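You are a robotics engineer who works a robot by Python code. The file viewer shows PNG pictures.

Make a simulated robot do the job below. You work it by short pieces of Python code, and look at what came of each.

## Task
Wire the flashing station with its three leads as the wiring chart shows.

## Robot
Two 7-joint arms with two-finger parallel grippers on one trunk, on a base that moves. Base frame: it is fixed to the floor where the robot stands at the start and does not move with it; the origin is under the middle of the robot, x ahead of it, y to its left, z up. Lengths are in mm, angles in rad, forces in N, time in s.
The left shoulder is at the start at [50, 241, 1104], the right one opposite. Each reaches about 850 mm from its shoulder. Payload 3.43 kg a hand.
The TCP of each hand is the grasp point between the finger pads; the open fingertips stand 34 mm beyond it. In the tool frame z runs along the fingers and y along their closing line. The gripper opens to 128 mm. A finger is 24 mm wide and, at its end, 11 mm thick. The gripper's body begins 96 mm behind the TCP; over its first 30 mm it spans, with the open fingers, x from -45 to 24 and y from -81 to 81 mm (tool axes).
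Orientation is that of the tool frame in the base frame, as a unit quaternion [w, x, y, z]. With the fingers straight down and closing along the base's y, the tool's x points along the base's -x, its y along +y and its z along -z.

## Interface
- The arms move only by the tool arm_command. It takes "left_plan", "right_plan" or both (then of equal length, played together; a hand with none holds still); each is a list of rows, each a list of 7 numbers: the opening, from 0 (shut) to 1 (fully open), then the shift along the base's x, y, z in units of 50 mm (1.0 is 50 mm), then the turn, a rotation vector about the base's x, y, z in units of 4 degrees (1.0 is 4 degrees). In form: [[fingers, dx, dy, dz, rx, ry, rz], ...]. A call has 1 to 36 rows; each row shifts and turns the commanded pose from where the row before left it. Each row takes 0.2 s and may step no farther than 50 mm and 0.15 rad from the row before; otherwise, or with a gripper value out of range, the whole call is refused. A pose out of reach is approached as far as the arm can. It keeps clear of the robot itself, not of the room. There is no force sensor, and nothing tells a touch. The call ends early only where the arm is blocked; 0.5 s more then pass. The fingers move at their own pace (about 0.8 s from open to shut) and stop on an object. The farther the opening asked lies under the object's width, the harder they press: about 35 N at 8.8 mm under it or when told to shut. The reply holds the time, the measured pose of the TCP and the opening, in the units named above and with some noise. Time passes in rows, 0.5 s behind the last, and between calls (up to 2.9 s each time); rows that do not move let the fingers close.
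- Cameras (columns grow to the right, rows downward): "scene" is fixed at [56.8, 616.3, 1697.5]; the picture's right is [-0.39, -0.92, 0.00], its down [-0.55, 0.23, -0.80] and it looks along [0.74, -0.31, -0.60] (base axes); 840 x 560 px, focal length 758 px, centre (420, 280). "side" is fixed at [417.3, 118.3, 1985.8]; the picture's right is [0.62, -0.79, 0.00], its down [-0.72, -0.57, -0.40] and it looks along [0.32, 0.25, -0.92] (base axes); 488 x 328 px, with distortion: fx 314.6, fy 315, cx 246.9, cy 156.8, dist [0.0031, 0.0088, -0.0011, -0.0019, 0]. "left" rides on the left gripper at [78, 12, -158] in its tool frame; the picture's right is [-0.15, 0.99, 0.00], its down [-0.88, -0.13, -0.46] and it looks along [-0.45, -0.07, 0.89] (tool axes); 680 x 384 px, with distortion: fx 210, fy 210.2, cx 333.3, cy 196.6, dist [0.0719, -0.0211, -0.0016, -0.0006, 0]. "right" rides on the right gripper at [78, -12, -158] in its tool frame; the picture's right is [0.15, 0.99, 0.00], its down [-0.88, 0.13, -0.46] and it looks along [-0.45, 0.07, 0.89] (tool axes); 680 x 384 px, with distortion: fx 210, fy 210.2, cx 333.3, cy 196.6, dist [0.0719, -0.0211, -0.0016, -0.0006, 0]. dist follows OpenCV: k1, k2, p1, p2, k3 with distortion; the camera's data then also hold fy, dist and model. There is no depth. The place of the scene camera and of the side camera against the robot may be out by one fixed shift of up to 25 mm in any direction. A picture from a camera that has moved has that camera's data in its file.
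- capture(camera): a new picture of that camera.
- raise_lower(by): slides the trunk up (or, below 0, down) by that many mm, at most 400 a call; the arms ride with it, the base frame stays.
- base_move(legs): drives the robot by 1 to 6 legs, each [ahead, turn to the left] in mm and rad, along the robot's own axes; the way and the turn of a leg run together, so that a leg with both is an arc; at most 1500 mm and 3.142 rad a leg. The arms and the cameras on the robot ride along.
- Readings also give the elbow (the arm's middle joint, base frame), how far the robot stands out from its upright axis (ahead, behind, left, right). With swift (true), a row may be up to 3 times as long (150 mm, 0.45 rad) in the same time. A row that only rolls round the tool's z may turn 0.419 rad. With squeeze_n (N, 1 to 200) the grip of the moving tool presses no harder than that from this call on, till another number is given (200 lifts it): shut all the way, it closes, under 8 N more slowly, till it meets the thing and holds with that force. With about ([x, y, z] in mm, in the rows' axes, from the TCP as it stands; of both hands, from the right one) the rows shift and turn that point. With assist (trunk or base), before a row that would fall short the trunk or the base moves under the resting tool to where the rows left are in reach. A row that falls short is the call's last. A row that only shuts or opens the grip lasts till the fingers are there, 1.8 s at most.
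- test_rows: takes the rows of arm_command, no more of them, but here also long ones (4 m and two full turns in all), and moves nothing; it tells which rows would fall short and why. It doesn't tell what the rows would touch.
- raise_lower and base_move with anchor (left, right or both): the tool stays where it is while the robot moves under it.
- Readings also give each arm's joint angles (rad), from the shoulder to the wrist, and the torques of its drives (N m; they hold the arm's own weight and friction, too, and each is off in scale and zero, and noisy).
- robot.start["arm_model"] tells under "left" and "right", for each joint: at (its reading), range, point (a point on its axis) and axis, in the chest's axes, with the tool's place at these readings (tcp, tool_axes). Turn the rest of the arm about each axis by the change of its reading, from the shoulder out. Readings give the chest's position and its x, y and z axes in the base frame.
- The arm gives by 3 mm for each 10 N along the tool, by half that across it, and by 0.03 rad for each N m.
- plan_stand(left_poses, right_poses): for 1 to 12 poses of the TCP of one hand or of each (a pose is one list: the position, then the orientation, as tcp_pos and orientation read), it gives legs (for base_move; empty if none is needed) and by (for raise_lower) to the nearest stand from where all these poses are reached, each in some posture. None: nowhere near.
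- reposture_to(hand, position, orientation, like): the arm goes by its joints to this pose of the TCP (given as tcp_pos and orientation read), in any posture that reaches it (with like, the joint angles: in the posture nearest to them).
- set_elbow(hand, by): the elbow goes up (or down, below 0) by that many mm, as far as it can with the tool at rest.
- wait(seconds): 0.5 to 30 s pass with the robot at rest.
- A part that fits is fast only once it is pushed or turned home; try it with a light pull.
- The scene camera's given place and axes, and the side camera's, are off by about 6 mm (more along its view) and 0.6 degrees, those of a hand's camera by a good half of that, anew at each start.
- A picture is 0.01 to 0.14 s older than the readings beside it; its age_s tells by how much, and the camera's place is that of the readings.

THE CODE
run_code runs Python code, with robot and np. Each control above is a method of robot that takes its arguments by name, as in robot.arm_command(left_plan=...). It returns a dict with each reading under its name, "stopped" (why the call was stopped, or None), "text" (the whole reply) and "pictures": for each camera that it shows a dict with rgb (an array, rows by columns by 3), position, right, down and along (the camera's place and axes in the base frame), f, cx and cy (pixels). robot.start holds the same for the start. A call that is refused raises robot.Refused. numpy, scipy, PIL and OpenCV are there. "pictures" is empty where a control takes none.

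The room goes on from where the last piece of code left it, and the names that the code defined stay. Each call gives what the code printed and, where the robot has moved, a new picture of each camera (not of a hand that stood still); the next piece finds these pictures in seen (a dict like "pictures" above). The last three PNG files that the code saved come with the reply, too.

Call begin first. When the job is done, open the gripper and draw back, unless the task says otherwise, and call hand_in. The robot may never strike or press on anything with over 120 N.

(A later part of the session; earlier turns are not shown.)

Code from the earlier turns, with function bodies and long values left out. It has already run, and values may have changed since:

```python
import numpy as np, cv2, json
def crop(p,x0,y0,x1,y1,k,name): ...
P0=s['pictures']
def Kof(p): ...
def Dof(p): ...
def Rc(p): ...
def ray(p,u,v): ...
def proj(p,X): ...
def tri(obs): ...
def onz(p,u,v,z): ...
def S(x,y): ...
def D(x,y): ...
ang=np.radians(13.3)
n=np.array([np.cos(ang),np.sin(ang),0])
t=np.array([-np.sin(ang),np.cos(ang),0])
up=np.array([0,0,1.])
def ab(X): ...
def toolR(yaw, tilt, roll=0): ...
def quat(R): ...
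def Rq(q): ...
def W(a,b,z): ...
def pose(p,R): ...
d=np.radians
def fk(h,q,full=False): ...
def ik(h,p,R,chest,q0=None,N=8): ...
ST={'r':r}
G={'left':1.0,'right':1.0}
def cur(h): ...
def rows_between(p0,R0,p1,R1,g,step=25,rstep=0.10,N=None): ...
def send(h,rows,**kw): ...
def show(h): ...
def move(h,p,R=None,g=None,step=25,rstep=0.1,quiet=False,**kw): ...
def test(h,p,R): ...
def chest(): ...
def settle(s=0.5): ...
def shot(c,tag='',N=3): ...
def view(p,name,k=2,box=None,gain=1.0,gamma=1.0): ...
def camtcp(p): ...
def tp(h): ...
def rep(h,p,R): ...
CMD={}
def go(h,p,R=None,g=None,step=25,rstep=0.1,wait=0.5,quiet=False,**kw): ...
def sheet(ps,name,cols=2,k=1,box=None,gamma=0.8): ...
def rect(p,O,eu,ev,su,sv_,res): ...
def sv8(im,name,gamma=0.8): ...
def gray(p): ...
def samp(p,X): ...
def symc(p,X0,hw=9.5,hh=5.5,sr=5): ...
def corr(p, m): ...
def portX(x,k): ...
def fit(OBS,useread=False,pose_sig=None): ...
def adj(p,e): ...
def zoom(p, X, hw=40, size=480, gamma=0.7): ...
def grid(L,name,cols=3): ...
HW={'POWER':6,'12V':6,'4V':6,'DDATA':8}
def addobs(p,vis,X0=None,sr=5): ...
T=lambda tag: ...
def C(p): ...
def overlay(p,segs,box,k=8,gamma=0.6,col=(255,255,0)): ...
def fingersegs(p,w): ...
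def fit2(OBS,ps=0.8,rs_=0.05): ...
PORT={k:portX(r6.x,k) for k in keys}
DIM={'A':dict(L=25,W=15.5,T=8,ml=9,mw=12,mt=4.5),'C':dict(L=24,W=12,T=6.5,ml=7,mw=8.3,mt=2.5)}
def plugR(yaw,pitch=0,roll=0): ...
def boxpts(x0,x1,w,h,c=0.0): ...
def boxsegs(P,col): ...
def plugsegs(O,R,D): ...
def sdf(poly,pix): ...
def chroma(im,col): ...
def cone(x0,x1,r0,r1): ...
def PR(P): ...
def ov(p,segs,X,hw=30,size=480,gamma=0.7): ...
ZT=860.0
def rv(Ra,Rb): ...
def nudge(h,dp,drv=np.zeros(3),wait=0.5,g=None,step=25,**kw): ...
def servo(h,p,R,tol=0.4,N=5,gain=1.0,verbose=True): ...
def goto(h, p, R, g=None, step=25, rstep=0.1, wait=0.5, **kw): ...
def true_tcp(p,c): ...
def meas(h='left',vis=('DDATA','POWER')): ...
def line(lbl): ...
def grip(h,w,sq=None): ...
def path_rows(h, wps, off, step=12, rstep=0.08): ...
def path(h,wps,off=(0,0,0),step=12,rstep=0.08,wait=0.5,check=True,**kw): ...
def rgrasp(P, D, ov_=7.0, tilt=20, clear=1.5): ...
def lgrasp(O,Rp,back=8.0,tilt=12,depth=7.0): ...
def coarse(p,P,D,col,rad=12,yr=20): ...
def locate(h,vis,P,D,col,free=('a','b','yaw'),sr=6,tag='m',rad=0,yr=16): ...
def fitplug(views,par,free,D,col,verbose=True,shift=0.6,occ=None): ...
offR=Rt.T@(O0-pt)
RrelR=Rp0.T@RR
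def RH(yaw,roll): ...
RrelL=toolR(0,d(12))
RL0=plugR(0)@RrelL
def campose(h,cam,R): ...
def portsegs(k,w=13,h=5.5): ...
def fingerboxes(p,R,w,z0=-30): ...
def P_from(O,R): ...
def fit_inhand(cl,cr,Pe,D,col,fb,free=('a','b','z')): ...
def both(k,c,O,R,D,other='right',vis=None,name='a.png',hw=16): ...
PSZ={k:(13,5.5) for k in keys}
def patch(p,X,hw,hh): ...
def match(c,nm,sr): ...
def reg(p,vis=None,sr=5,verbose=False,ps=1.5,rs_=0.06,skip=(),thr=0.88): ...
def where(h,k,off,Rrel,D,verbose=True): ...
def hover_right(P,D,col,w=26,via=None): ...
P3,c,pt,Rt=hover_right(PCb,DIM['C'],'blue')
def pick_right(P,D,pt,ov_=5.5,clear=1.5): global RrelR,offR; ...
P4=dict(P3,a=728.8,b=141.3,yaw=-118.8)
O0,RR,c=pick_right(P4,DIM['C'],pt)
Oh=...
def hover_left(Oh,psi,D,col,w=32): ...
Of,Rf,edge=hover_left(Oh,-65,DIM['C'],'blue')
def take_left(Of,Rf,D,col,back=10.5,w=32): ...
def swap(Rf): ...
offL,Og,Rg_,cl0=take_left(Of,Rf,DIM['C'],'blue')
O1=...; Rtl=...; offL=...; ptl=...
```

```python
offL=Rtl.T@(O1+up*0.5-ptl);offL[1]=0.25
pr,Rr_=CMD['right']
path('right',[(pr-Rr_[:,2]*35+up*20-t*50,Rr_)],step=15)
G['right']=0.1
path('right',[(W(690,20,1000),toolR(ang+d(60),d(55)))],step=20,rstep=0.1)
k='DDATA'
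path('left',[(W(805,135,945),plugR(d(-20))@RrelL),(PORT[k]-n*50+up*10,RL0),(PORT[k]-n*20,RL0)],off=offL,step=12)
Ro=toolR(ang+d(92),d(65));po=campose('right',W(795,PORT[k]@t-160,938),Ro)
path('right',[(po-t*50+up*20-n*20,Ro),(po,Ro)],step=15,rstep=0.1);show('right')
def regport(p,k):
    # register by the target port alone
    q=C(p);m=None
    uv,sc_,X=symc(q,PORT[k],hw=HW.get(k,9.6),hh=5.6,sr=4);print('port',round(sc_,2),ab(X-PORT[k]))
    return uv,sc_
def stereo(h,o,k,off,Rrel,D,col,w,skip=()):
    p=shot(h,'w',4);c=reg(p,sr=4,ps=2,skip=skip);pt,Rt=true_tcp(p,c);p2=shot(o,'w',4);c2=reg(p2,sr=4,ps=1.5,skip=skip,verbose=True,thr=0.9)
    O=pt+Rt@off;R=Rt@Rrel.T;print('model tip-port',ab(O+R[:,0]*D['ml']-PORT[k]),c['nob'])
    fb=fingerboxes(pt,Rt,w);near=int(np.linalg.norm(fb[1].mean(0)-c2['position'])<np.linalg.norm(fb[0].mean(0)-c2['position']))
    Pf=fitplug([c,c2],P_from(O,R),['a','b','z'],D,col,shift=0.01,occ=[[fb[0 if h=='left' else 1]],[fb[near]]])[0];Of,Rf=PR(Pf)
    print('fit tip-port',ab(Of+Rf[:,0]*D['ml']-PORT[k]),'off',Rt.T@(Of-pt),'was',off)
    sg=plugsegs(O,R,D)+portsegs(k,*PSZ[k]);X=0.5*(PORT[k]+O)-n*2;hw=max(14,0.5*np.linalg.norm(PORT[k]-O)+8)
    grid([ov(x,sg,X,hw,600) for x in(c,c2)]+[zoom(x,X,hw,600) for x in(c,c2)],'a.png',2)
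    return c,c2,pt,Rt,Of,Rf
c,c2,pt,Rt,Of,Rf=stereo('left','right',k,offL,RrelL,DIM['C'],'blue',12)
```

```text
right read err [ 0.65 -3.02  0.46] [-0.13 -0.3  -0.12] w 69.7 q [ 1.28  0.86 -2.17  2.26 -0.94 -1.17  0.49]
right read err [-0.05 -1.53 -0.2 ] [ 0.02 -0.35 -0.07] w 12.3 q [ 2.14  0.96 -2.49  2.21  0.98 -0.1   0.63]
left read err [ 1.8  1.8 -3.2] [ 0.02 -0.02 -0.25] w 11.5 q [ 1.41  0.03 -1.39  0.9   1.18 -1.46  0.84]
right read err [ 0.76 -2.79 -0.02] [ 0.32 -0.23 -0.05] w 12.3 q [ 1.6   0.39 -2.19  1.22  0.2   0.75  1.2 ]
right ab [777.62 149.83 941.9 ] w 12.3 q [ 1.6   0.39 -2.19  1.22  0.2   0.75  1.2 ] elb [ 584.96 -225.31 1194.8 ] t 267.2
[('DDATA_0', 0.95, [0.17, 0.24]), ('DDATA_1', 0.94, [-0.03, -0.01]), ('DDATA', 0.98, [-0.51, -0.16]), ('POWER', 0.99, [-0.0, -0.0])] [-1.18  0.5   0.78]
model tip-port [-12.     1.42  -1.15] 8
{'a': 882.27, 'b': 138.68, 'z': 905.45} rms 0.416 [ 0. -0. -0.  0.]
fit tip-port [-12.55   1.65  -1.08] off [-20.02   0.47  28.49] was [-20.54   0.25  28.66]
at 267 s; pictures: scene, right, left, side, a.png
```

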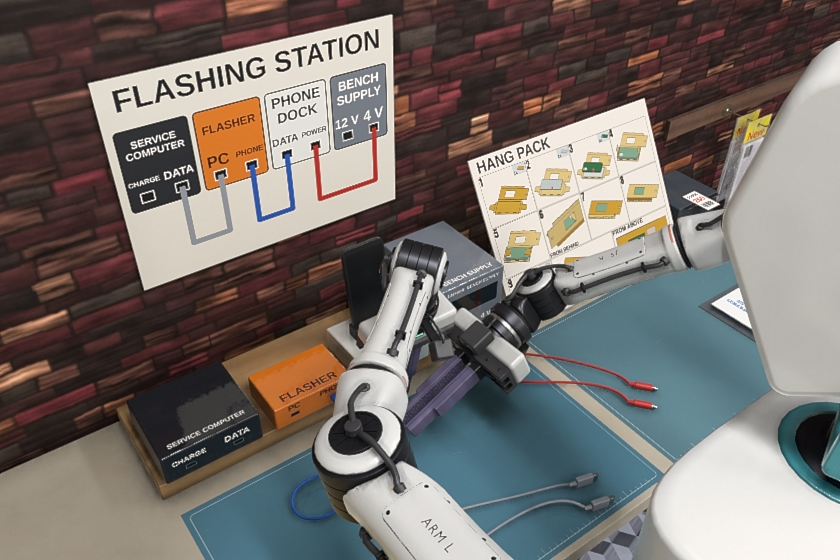

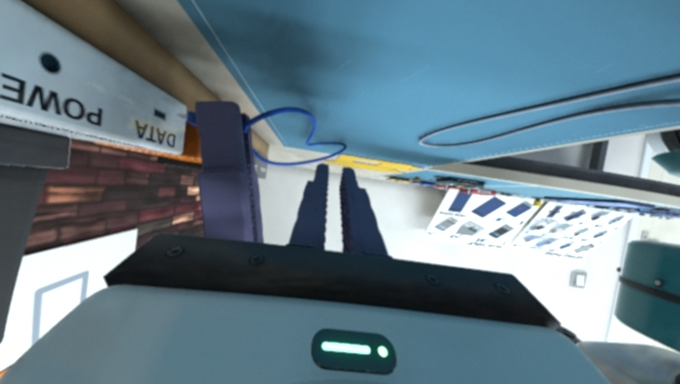

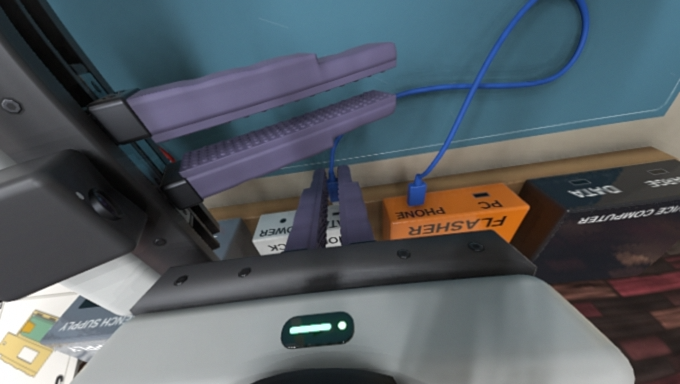

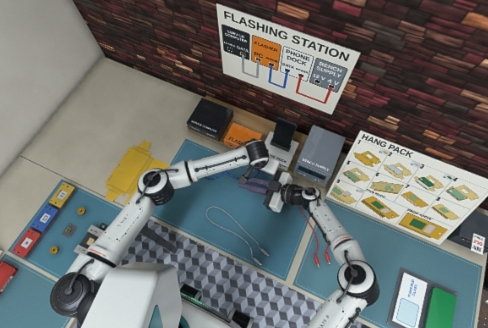

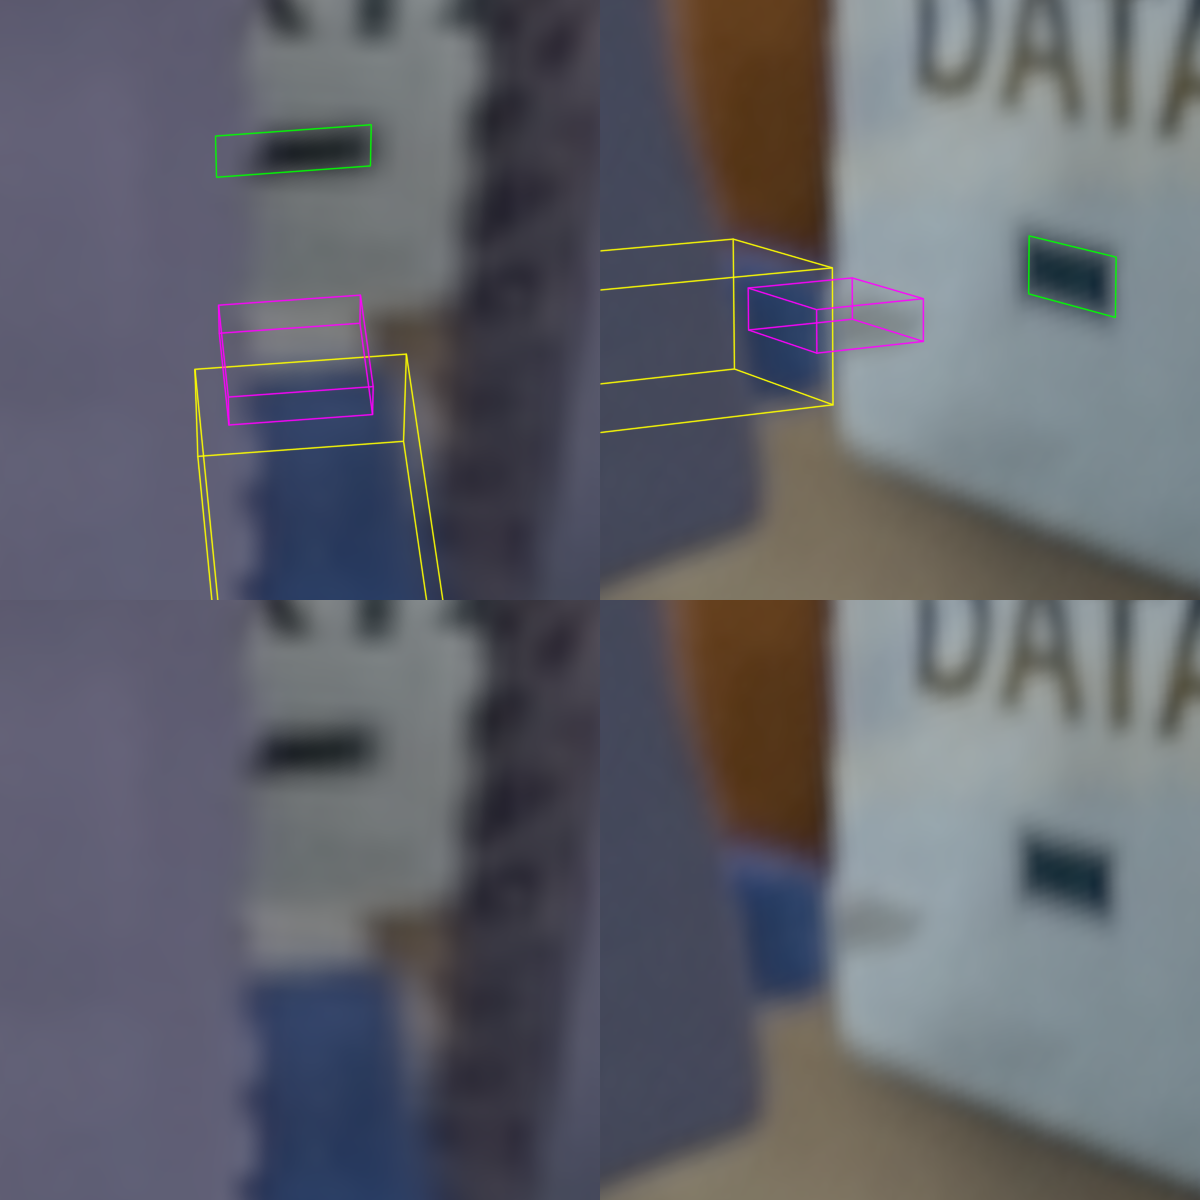

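```python
def approach(h,k,off,Rrel,D,gaps=(-6,-3,-1.3),tol=0.35,extra=4):
    e,c,O,R=where(h,k,off,Rrel,D)
    for g_ in gaps:
        nudge(h,n*(g_-e[0])-t*e[1]*0.8-up*e[2]*0.8,step=2);e,c,O,R=where(h,k,off,Rrel,D)
    for i in range(extra):
        if max(abs(e[1]),abs(e[2]))<tol: break
        nudge(h,n*(gaps[-1]-e[0])*0.5-t*e[1]*0.6-up*e[2]*0.6,step=2);e,c,O,R=where(h,k,off,Rrel,D)
    return e,c,O,R
offL=offL+Rt.T@(-n*0.3-up*0.1)
e,c,O,R=approach('left',k,offL,RrelL,DIM['C'])
c,c2,pt,Rt,Of,Rf=stereo('left','right',k,offL,RrelL,DIM['C'],'blue',12,skip=(k,))
```

```text
tip-port [-12.3    1.42  -1.25] ypr [-0.37  0.03 -0.02] n 8 lag [ 0.98  1.65 -1.17] tq [17.82 -0.76  4.25  1.41 -0.24  0.2  -0.03]
tip-port [-5.94 -0.39  0.32] ypr [-0.4   0.11 -0.05] n 8 lag [ 1.    1.01 -0.65] tq [18.02 -0.62  3.97  1.47 -0.25  0.19 -0.03]
tip-port [-2.29  0.46 -0.13] ypr [-0.36  0.05 -0.03] n 8 lag [ 1.74  1.51 -0.8 ] tq [17.84 -1.13  3.74  1.36 -0.25  0.2  -0.03]
tip-port [-2.12 -1.05  0.23] ypr [-0.37  0.08 -0.04] n 7 lag [ 0.91  0.37 -0.57] tq [17.54 -0.52  3.84  1.57 -0.29  0.24  0.02]
tip-port [-1.66 -0.28  0.25] ypr [-0.38  0.09 -0.04] n 8 lag [ 0.96  0.52 -0.42] tq [18.04 -1.33  3.61  1.23 -0.39  0.19 -0.04]
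[('DDATA_0', 0.93, [0.11, 0.19]), ('DDATA_1', 0.93, [-0.1, -0.14]), ('POWER', 0.99, [-0.01, -0.02])] [-1.38  0.37  0.87]
model tip-port [-1.65 -0.28  0.24] 8
{'a': 893.05, 'b': 136.95, 'z': 906.35} rms 0.385 [-0.  0.  0. -0.]
fit tip-port [-1.78 -0.08 -0.17] off [-20.02   0.45  29.08] was [-20.23   0.25  28.7 ]
at 272 s; pictures: scene, left, side, a.png
```

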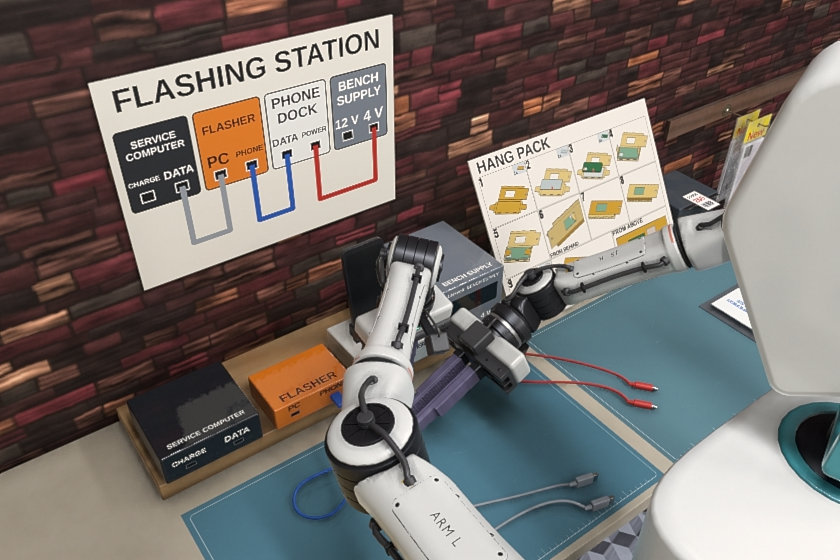

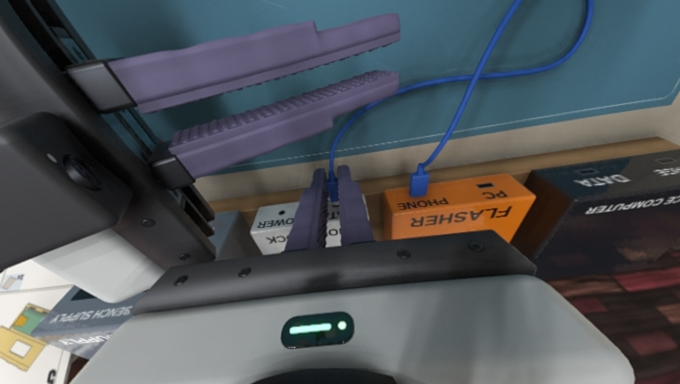

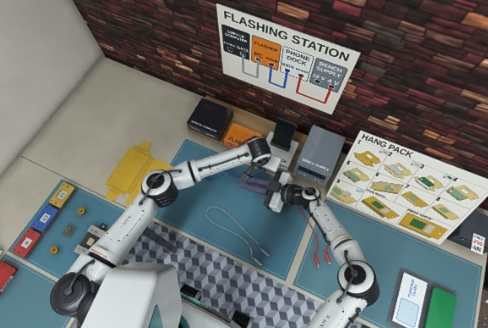

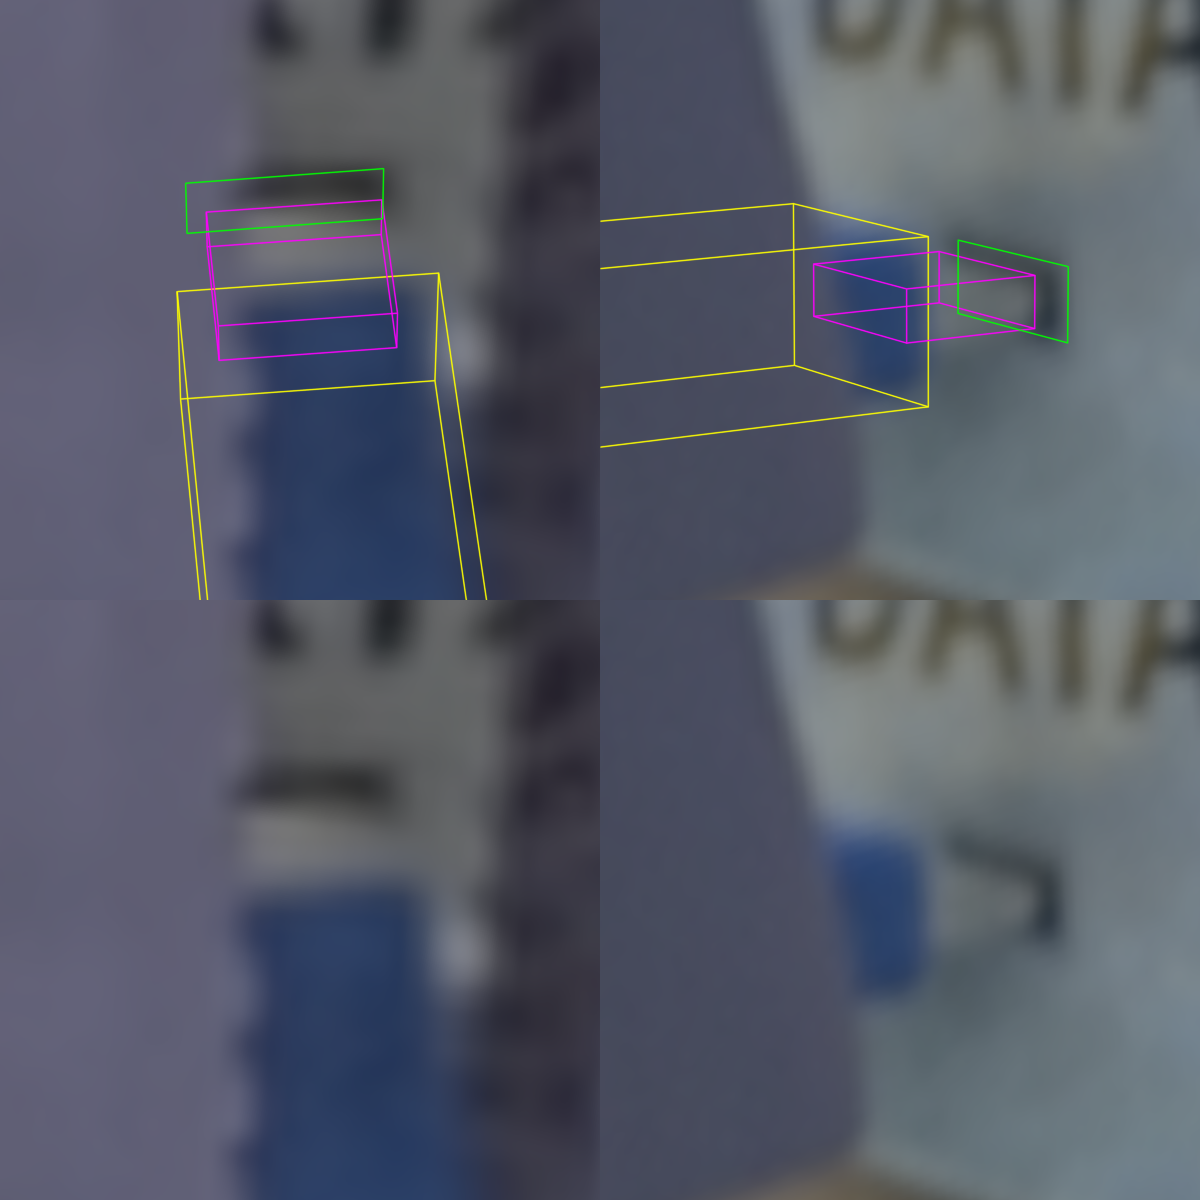

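```python
def push(h,k,off,Rrel,D,Fmax=18,Fface=8,N=14):
    tq0=np.array(ST['r'][h+'_joint torques']);hist=[]
    for i in range(N):
        nudge(h,n*2.0,step=1);e,c,O,R=where(h,k,off,Rrel,D)
        F=np.hypot(*(np.array(ST['r'][h+'_joint torques'])-tq0)[4:6])/0.27;hist.append((e[0],F));print('     F~%.1f'%F)
        if e[0]<1.2 and F>Fface: print('blocked at face');return False,e,c,O,R
        if F>Fmax or (F>13 and len(hist)>2 and e[0]>D['ml']-1.8 and e[0]-hist[-2][0]<0.25): break
    return e[0]>D['ml']-1.8,e,c,O,R
tq0=np.array(ST['r']['left_joint torques'])
ok,e,c,O,R=push('left',k,offL,RrelL,DIM['C']);print(ok)
c2=both(k,c,O,R,DIM['C'],vis=1)
```

```text
tip-port [-0.53 -0.55  0.25] ypr [-0.39  0.01 -0.03] n 8 lag [ 0.12  0.25 -0.37] tq [19.05 -0.98  3.7   1.02 -0.67  0.65 -0.05]
     F~2.0
tip-port [ 0.33 -0.58  0.28] ypr [-0.45 -0.19 -0.04] n 8 lag [-0.94  0.26 -0.22] tq [19.81  0.25  3.74  0.43 -1.13  1.14 -0.03]
     F~4.5
tip-port [ 1.12 -0.6   0.3 ] ypr [-0.41 -0.27 -0.03] n 7 lag [-2.12  0.2  -0.16] tq [19.9   0.15  3.77  0.63 -1.31  1.46 -0.02]
     F~5.8
tip-port [ 1.69 -0.55  0.18] ypr [-0.45 -0.64  0.02] n 7 lag [-3.39  0.27 -0.07] tq [21.5   0.39  4.    0.27 -1.71  1.93  0.  ]
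     F~8.1
tip-port [ 2.38 -0.34  0.28] ypr [-0.55 -0.54 -0.05] n 8 lag [-4.74  0.56 -0.03] tq [20.87  1.56  3.81 -0.2  -1.95  2.07 -0.03]
     F~9.0
tip-port [ 5.8  -0.13  0.14] ypr [-0.43 -0.56 -0.04] n 7 lag [-3.32  0.7  -0.15] tq [21.16  1.29  3.62  0.12 -1.69  1.96 -0.01]
     F~8.1
tip-port [ 5.82 -0.1   0.15] ypr [-0.44 -0.72 -0.01] n 8 lag [-5.22  0.71 -0.04] tq [21.46  1.34  3.62 -0.16 -2.11  2.66 -0.06]
     F~11.1
tip-port [ 5.94 -0.13  0.11] ypr [-0.38 -1.1   0.12] n 8 lag [-6.95  0.6   0.12] tq [23.84  1.24  3.76 -0.09 -2.53  3.72 -0.09]
     F~15.3
True
at 283 s; pictures: scene, left, side, a.png
```

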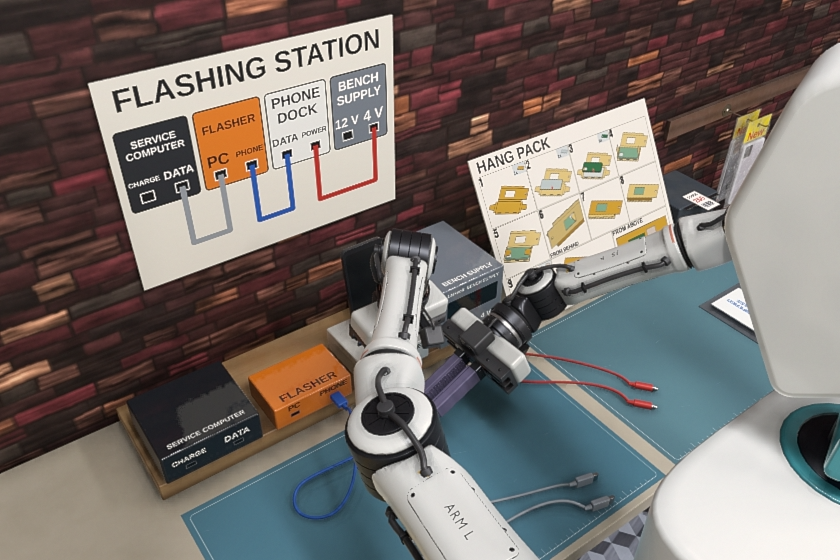

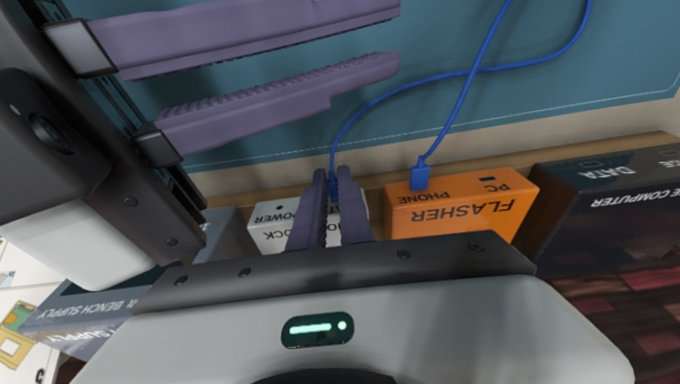

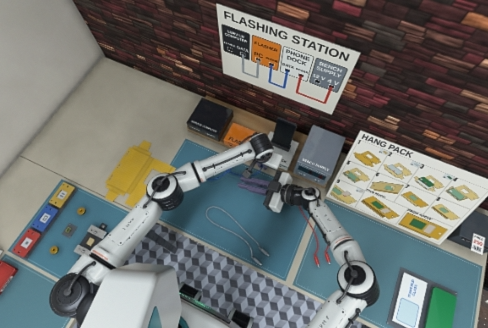

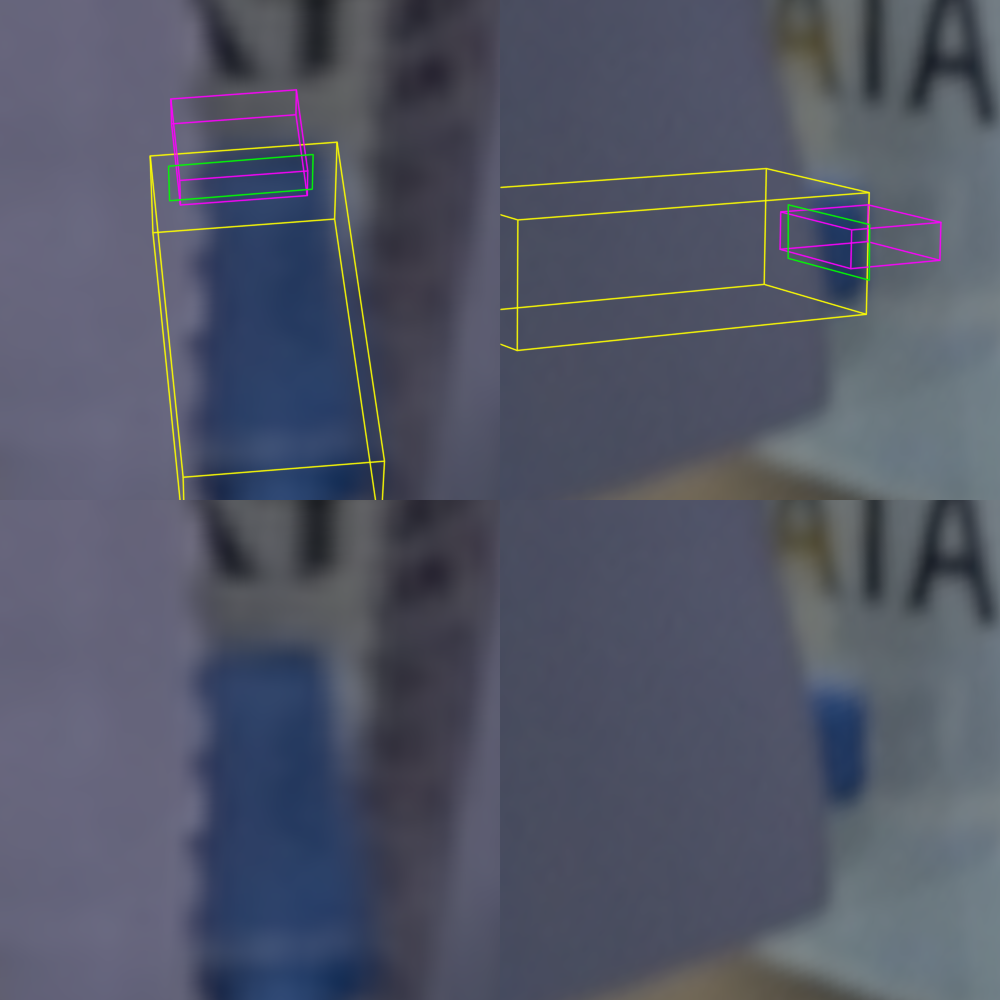

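```python
def finish(h,k,off,Rrel,D,e,w=30,pull=3.2):
    def lag(): 
        e,c,O,R=where(h,k,off,Rrel,D);return e,(O-R@Rrel@off-CMD[h][0])@n
    e0,l=lag()
    nudge(h,n*(l-pull),step=2);e1,l=lag();print('pulled out by %.2f'%(e0[0]-e1[0]))
    nudge(h,n*(l+4.5),step=2);e2,l=lag()
    nudge(h,n*(l+0.5),step=2);e3,l=lag()
    grip(h,w);nudge(h,up*35-n*5,step=8)
finish('left',k,offL,RrelL,DIM['C'],e)
pl=shot('left','m',4);cl=reg(pl,skip=(k,));b=reg(shot('right','m',4),skip=(k,))
grid([zoom(x,PORT[k]-n*12,28,600) for x in(cl,b)],'a.png',2)
```

```text
tip-port [ 5.94 -0.13  0.11] ypr [-0.38 -1.1   0.12] n 8 lag [-6.95  0.6   0.12] tq [23.84  1.24  3.76 -0.09 -2.53  3.72 -0.09]
tip-port [ 5.87 -0.13  0.23] ypr [-0.52  0.27 -0.24] n 7 lag [ 2.56  0.83 -0.53] tq [18.91  0.15  3.5   1.13 -0.36 -0.84  0.02]
pulled out by 0.07
tip-port [ 5.91 -0.11  0.12] ypr [-0.35 -0.52 -0.02] n 8 lag [-4.13  0.66 -0.2 ] tq [21.12  0.97  3.51  0.14 -1.77  1.95 -0.06]
tip-port [ 5.91 -0.13  0.14] ypr [-0.43  0.04 -0.07] n 7 lag [-0.73  0.71 -0.5 ] tq [18.19  0.55  3.18  0.58 -0.8   0.37 -0.03]
left width 30.0
at 290 s; pictures: scene, left, side, a.png
```

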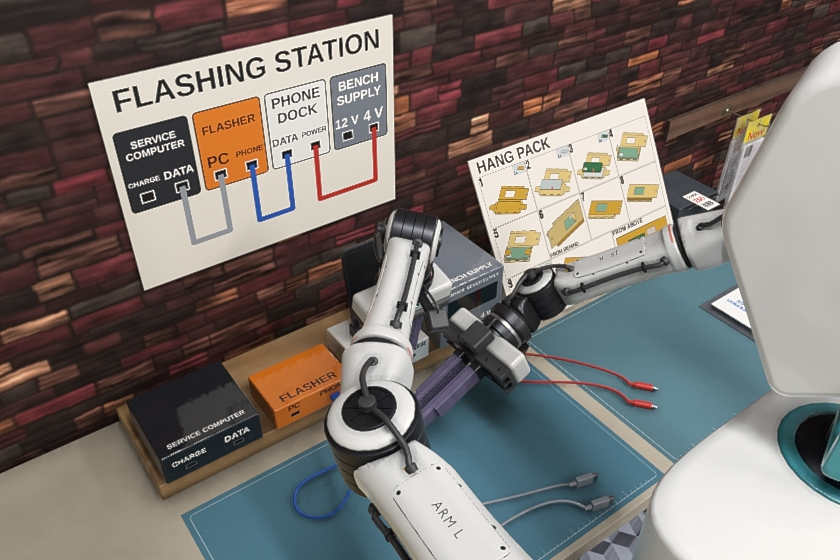

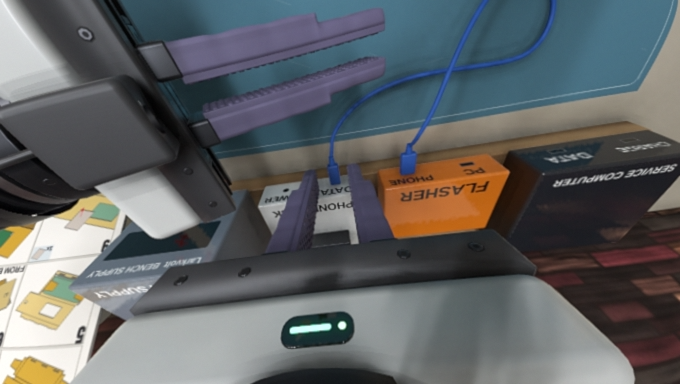

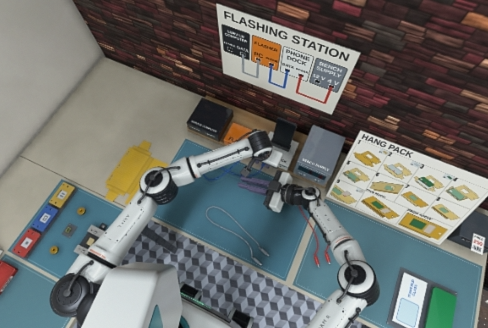

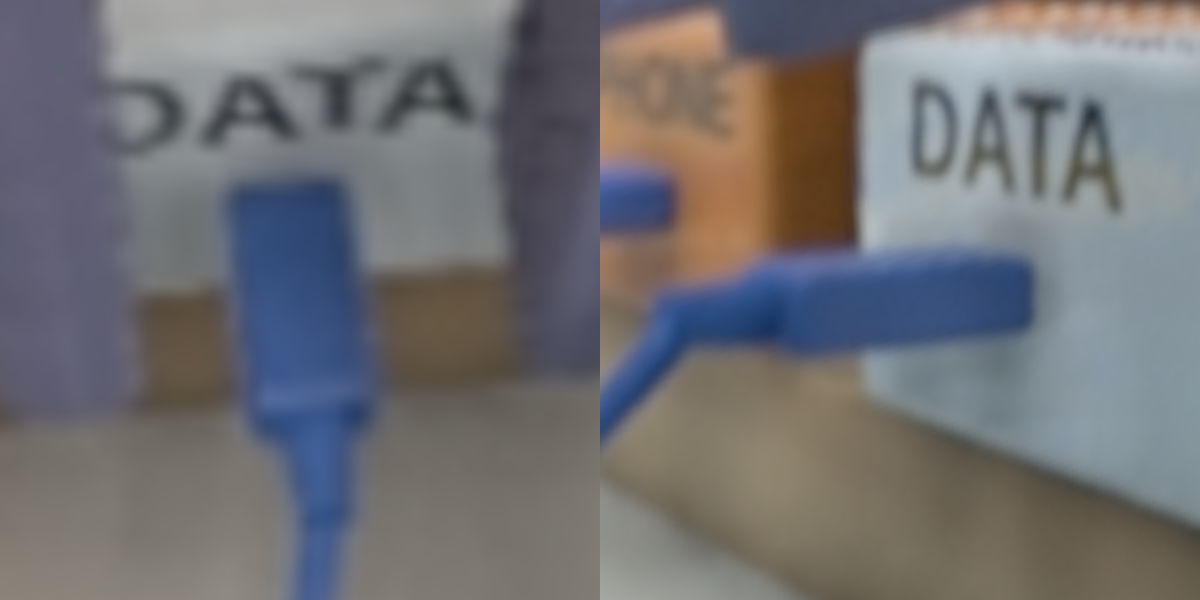

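```python
pr,Rr_=CMD['right']
path('right',[(pr-t*80+up*30-n*30,Ro)],step=20)
path('right',[(W(660,0,1000),toolR(ang+d(70),d(30)))],step=20,rstep=0.1)
path('left',[(W(830,200,1010),toolR(ang+d(-15),d(12))),(W(700,370,1040),toolR(ang+d(-60),d(12)))],step=25,rstep=0.1)
gr=[C(p) for p in T('grey')]
XN,e=tri([(gr[2],283,67)]+[(P0['scene'],600,503)]);print(ab(onz(gr[2],270,68,ZT+8)),ab(onz(gr[2],280,116,ZT+8)))
o=ab(onz(gr[2],269,68,ZT+8));PN=coarse(gr[2],dict(a=o[0],b=o[1],z=ZT+7.8,yaw=-100,pitch=0,roll=-90),DIM['A'],'grey',6,8)
PN,_=fitplug(gr,PN,['a','b','yaw'],DIM['A'],'grey')
o=ab(onz(gr[2],280,116,ZT+8));PF=coarse(gr[2],dict(a=o[0],b=o[1],z=ZT+7.8,yaw=-100,pitch=0,roll=-90),DIM['A'],'grey',6,8)
PF,_=fitplug(gr,PF,['a','b','yaw'],DIM['A'],'grey')
sg=plugsegs(*PR(PN),DIM['A'])+plugsegs(*PR(PF),DIM['A'])
grid([ov(p,sg,W(578,25,869),45) for p in gr],'b.png')
```

```text
right read err [ 0.64 -2.39 -0.62] [ 0.38 -0.15 -0.01] w 12.3 q [ 1.72  0.64 -2.25  1.45  0.15  0.79  1.19]
right read err [ 0.58 -0.58 -1.4 ] [-0.13 -0.32  0.4 ] w 12.3 q [ 2.37  0.7  -2.56  2.13 -0.99  0.46  2.76]
left read err [-2.44 -1.59 -1.6 ] [ 0.1   0.08 -0.09] w 30.0 q [ 1.46  1.02 -1.22  1.86  1.63 -1.63 -0.21]
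[558.99   9.12 868.  ] [597.35  -3.17 868.  ]
{'a': 557.89, 'b': 6.95, 'yaw': -105.17} rms 0.294 [-1.05  0.48  0.1  -1.11  0.97 -0.36]
{'a': 596.55, 'b': -2.66, 'yaw': -105.33} rms 0.329 [-0.07  0.17 -0.36 -0.23  0.22  0.24]
at 298 s; pictures: scene, right, left, side, b.png
```

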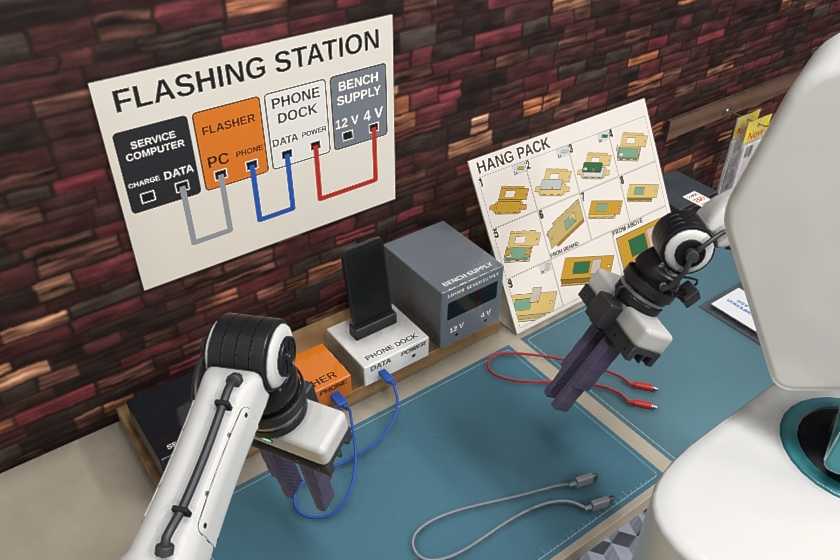

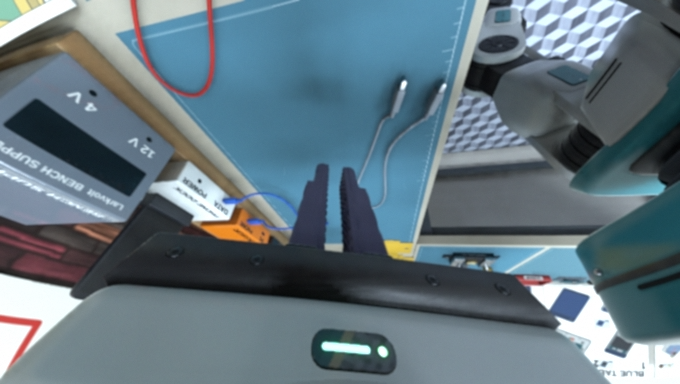

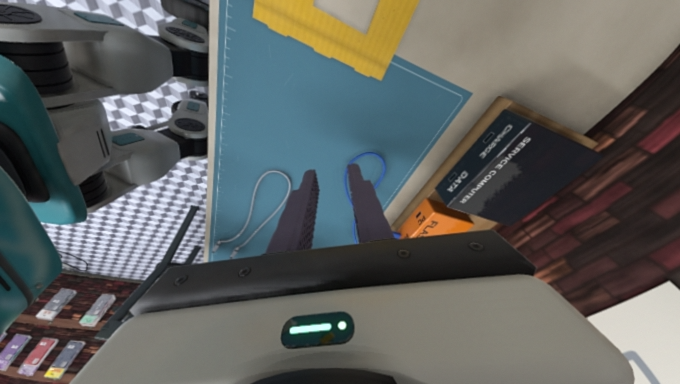

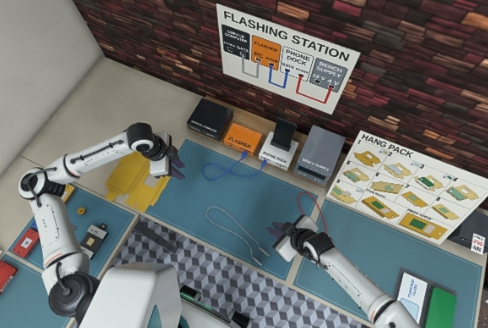

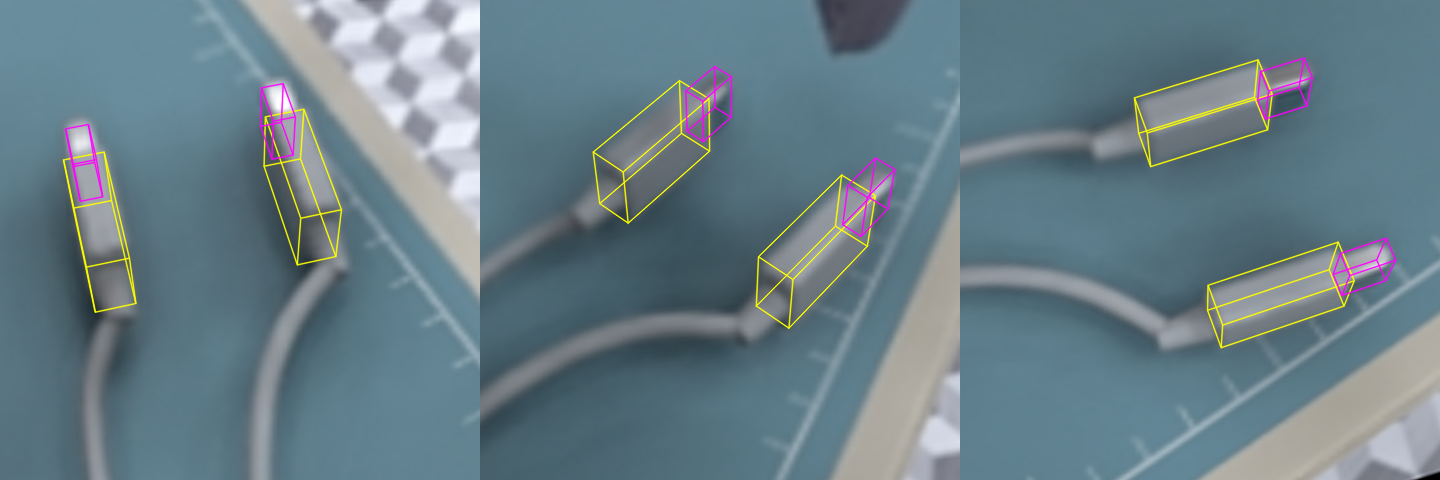

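```python
def repost(h,p,R,like):
    sol=ik(h,p,R,chest(),np.array(like),1);print('like',sol[0][1] if sol else None)
    r=robot.reposture_to(hand=h,position=[float(x) for x in p],orientation=quat(R),like=[float(x) for x in (sol[0][1] if sol else like)]);ST['r']=r;settle()
    CMD[h]=(p,R);show(h)
repost('right',W(660,0,1010),toolR(ang+d(70),d(25)),[2.3,0.6,-2.45,2.0,2.15,-0.5,-0.3])
P3,c,pt,Rt=hover_right(PN,DIM['A'],'grey')
```

```text
like [ 2.    0.89 -2.    2.1   1.8  -0.93 -0.1 ]
right ab [ 659.58    0.37 1010.4 ] w 12.3 q [ 1.94  0.91 -1.93  2.1   1.77 -0.96 -0.09] elb [ 483.37 -357.28 1272.4 ] t 302.9
right read err [-2.29  0.52 -0.42] [ 0.19 -0.08  0.  ] w 26.2 q [ 1.87  0.65 -2.09  2.31  1.49 -1.08  0.32]
reg 3 [-1.53  0.56 -0.04] true-cmd [-4.44  1.38 -1.55] [ 0.11 -0.15  0.24]
{'a': 555.44, 'b': 6.01, 'yaw': -106.16} rms 0.281 [-0.  0.]
at 306 s; pictures: scene, right, side, a.png
```

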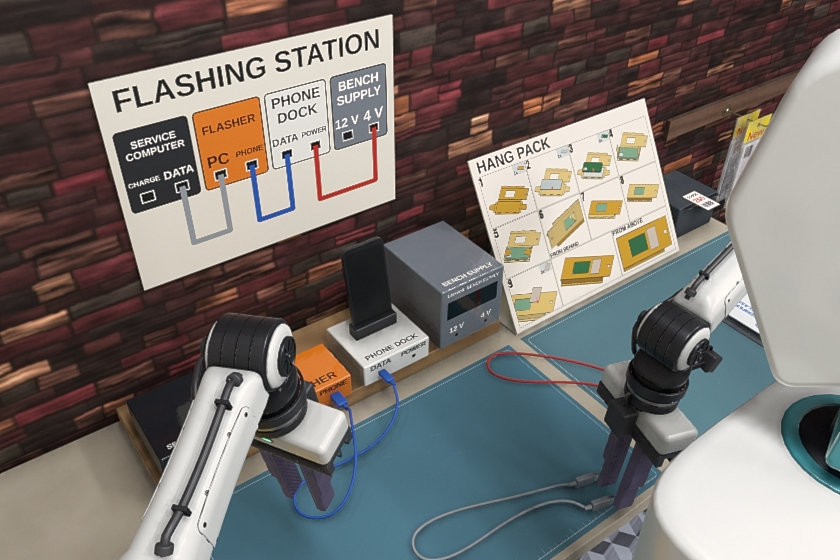

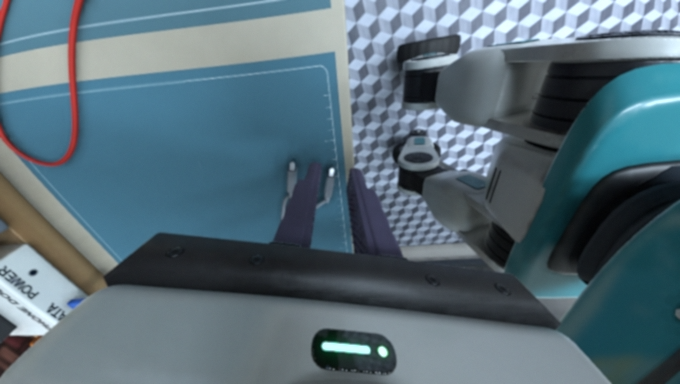

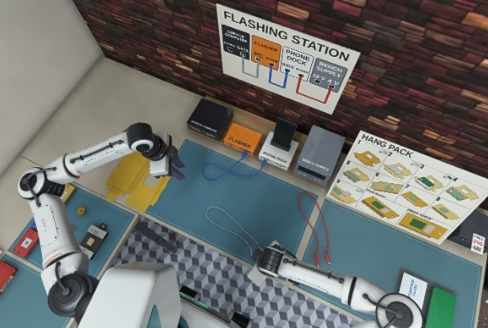

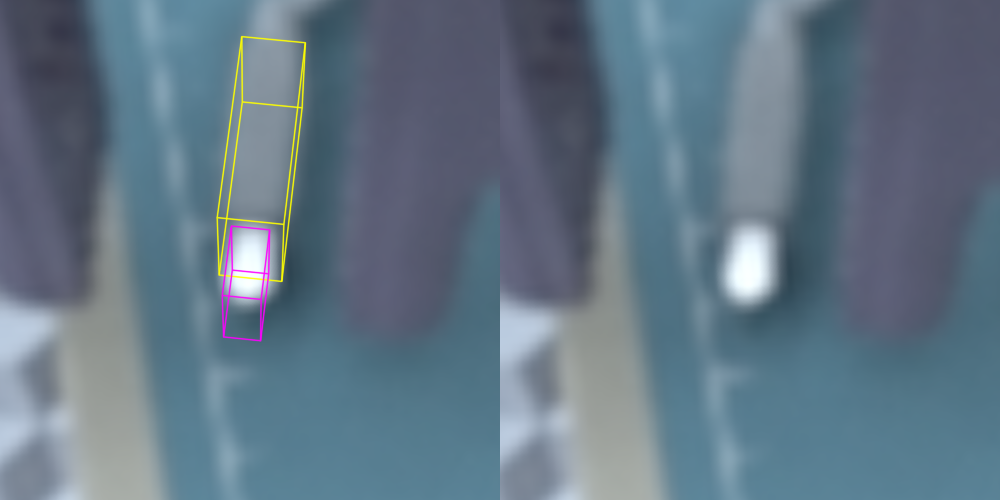

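```python
CMD['right']=(pt+up*0.5,Rt)
P4=dict(P3,yaw=-105.6)
O0,RR,c=pick_right(P4,DIM['A'],CMD['right'][0],ov_=6.0)
grid([zoom(c,O0,30,500)],'a.png',1)
if 5.5<ST['r']['right_gripper_width']<8.5:
    Oh=W(765,150,970)
    path('right',[(O0+up*40,RR),(W(640,70,950),RH(-98,-85)),(W(730,130,965),RH(-85,-60))],off=offR,step=15)
    path('right',[(Oh,RH(-65,0))],off=offR,step=15);show('right')
```

```text
right read err [ 3.17 -1.76  1.18] [-0.29  0.1   0.03] w 26.2 q [ 1.82  0.64 -2.12  2.28  1.43 -1.06  0.33]
reg 0 [0. 0. 0.] true-cmd [ 3.04 -0.37 -0.95] [-0.25  0.16  0.1 ]
right width 6.5
offR [-5.79  0.   28.24]
right read err [ 3.03 -2.46  3.77] [-0.01 -0.19 -0.18] w 6.5 q [ 1.97  0.26 -2.    1.93  1.25 -1.06  0.12]
right read err [ 3.33 -1.59  1.5 ] [ 0.06  0.15 -0.12] w 6.5 q [ 1.37  0.44 -2.19  1.98 -0.69 -1.28  0.57]
right ab [746.77 129.27 971.5 ] w 6.5 q [ 1.37  0.44 -2.19  1.98 -0.69 -1.28  0.57] elb [ 571.23 -240.77 1134.  ] t 317.6
at 318 s; pictures: scene, right, side, a.png
```

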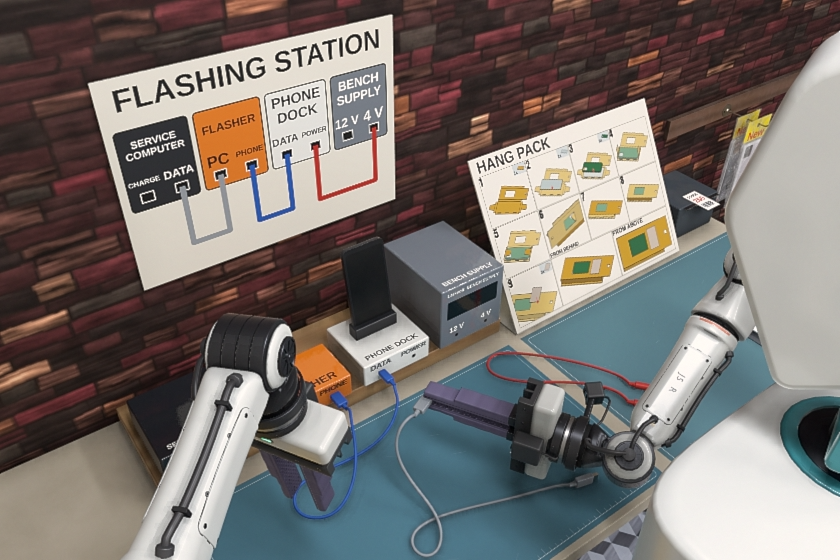

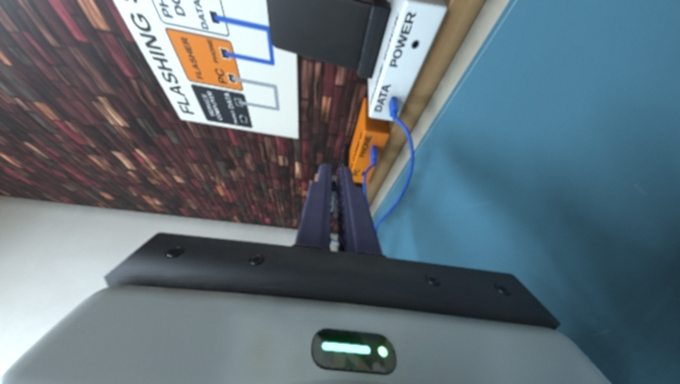

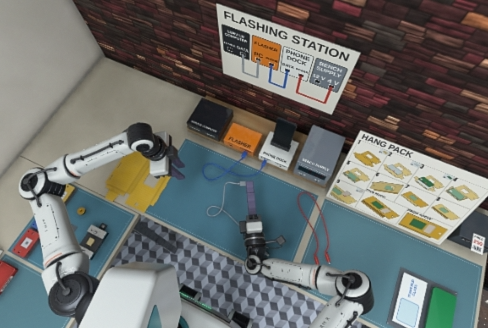

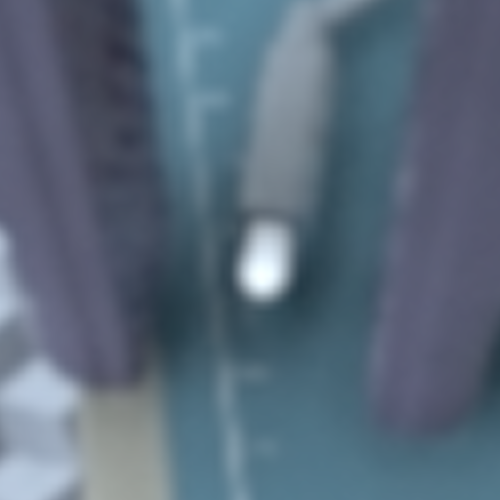

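```python
_,cr,ptr,Rtr=locate('right',1,None,None,None);CMD['right']=(ptr,Rtr)
Of,Rf,edge=hover_left(ptr+Rtr@offR,-65,DIM['A'],'grey',w=34)
```

```text
reg 7 [0.14 0.55 1.13] true-cmd [ 1.95 -0.39  1.5 ] [ 0.04  0.08 -0.14]
left read err [ 0.61  2.93 -0.9 ] [-0.08 -0.09 -0.19] w 34.3 q [ 1.5   0.45 -1.29  1.54  1.51 -1.6  -0.07]
reg 7 [-1.66 -0.97  0.28] true-cmd [-0.27  0.56  0.66] [-0.11 -0.18 -0.02]
reg 6 [0.53 0.79 0.93] true-cmd [ 0.43  0.21 -0.03] [-0.01  0.   -0.02]
{'a': 767.4348567705373, 'b': 149.7581790167651, 'z': 971.4475829893471, 'yaw': -65.15325573106767, 'pitch': -0.061739623924541534, 'roll': -0.06121978865812883}
{'a': 767.78, 'b': 149.97, 'yaw': -64.64} rms 0.205 [0. 0.]
right finger edge behind front [6.6, 5.8, 4.9, 3.8]
at 321 s; pictures: scene, left, side, a.png
```

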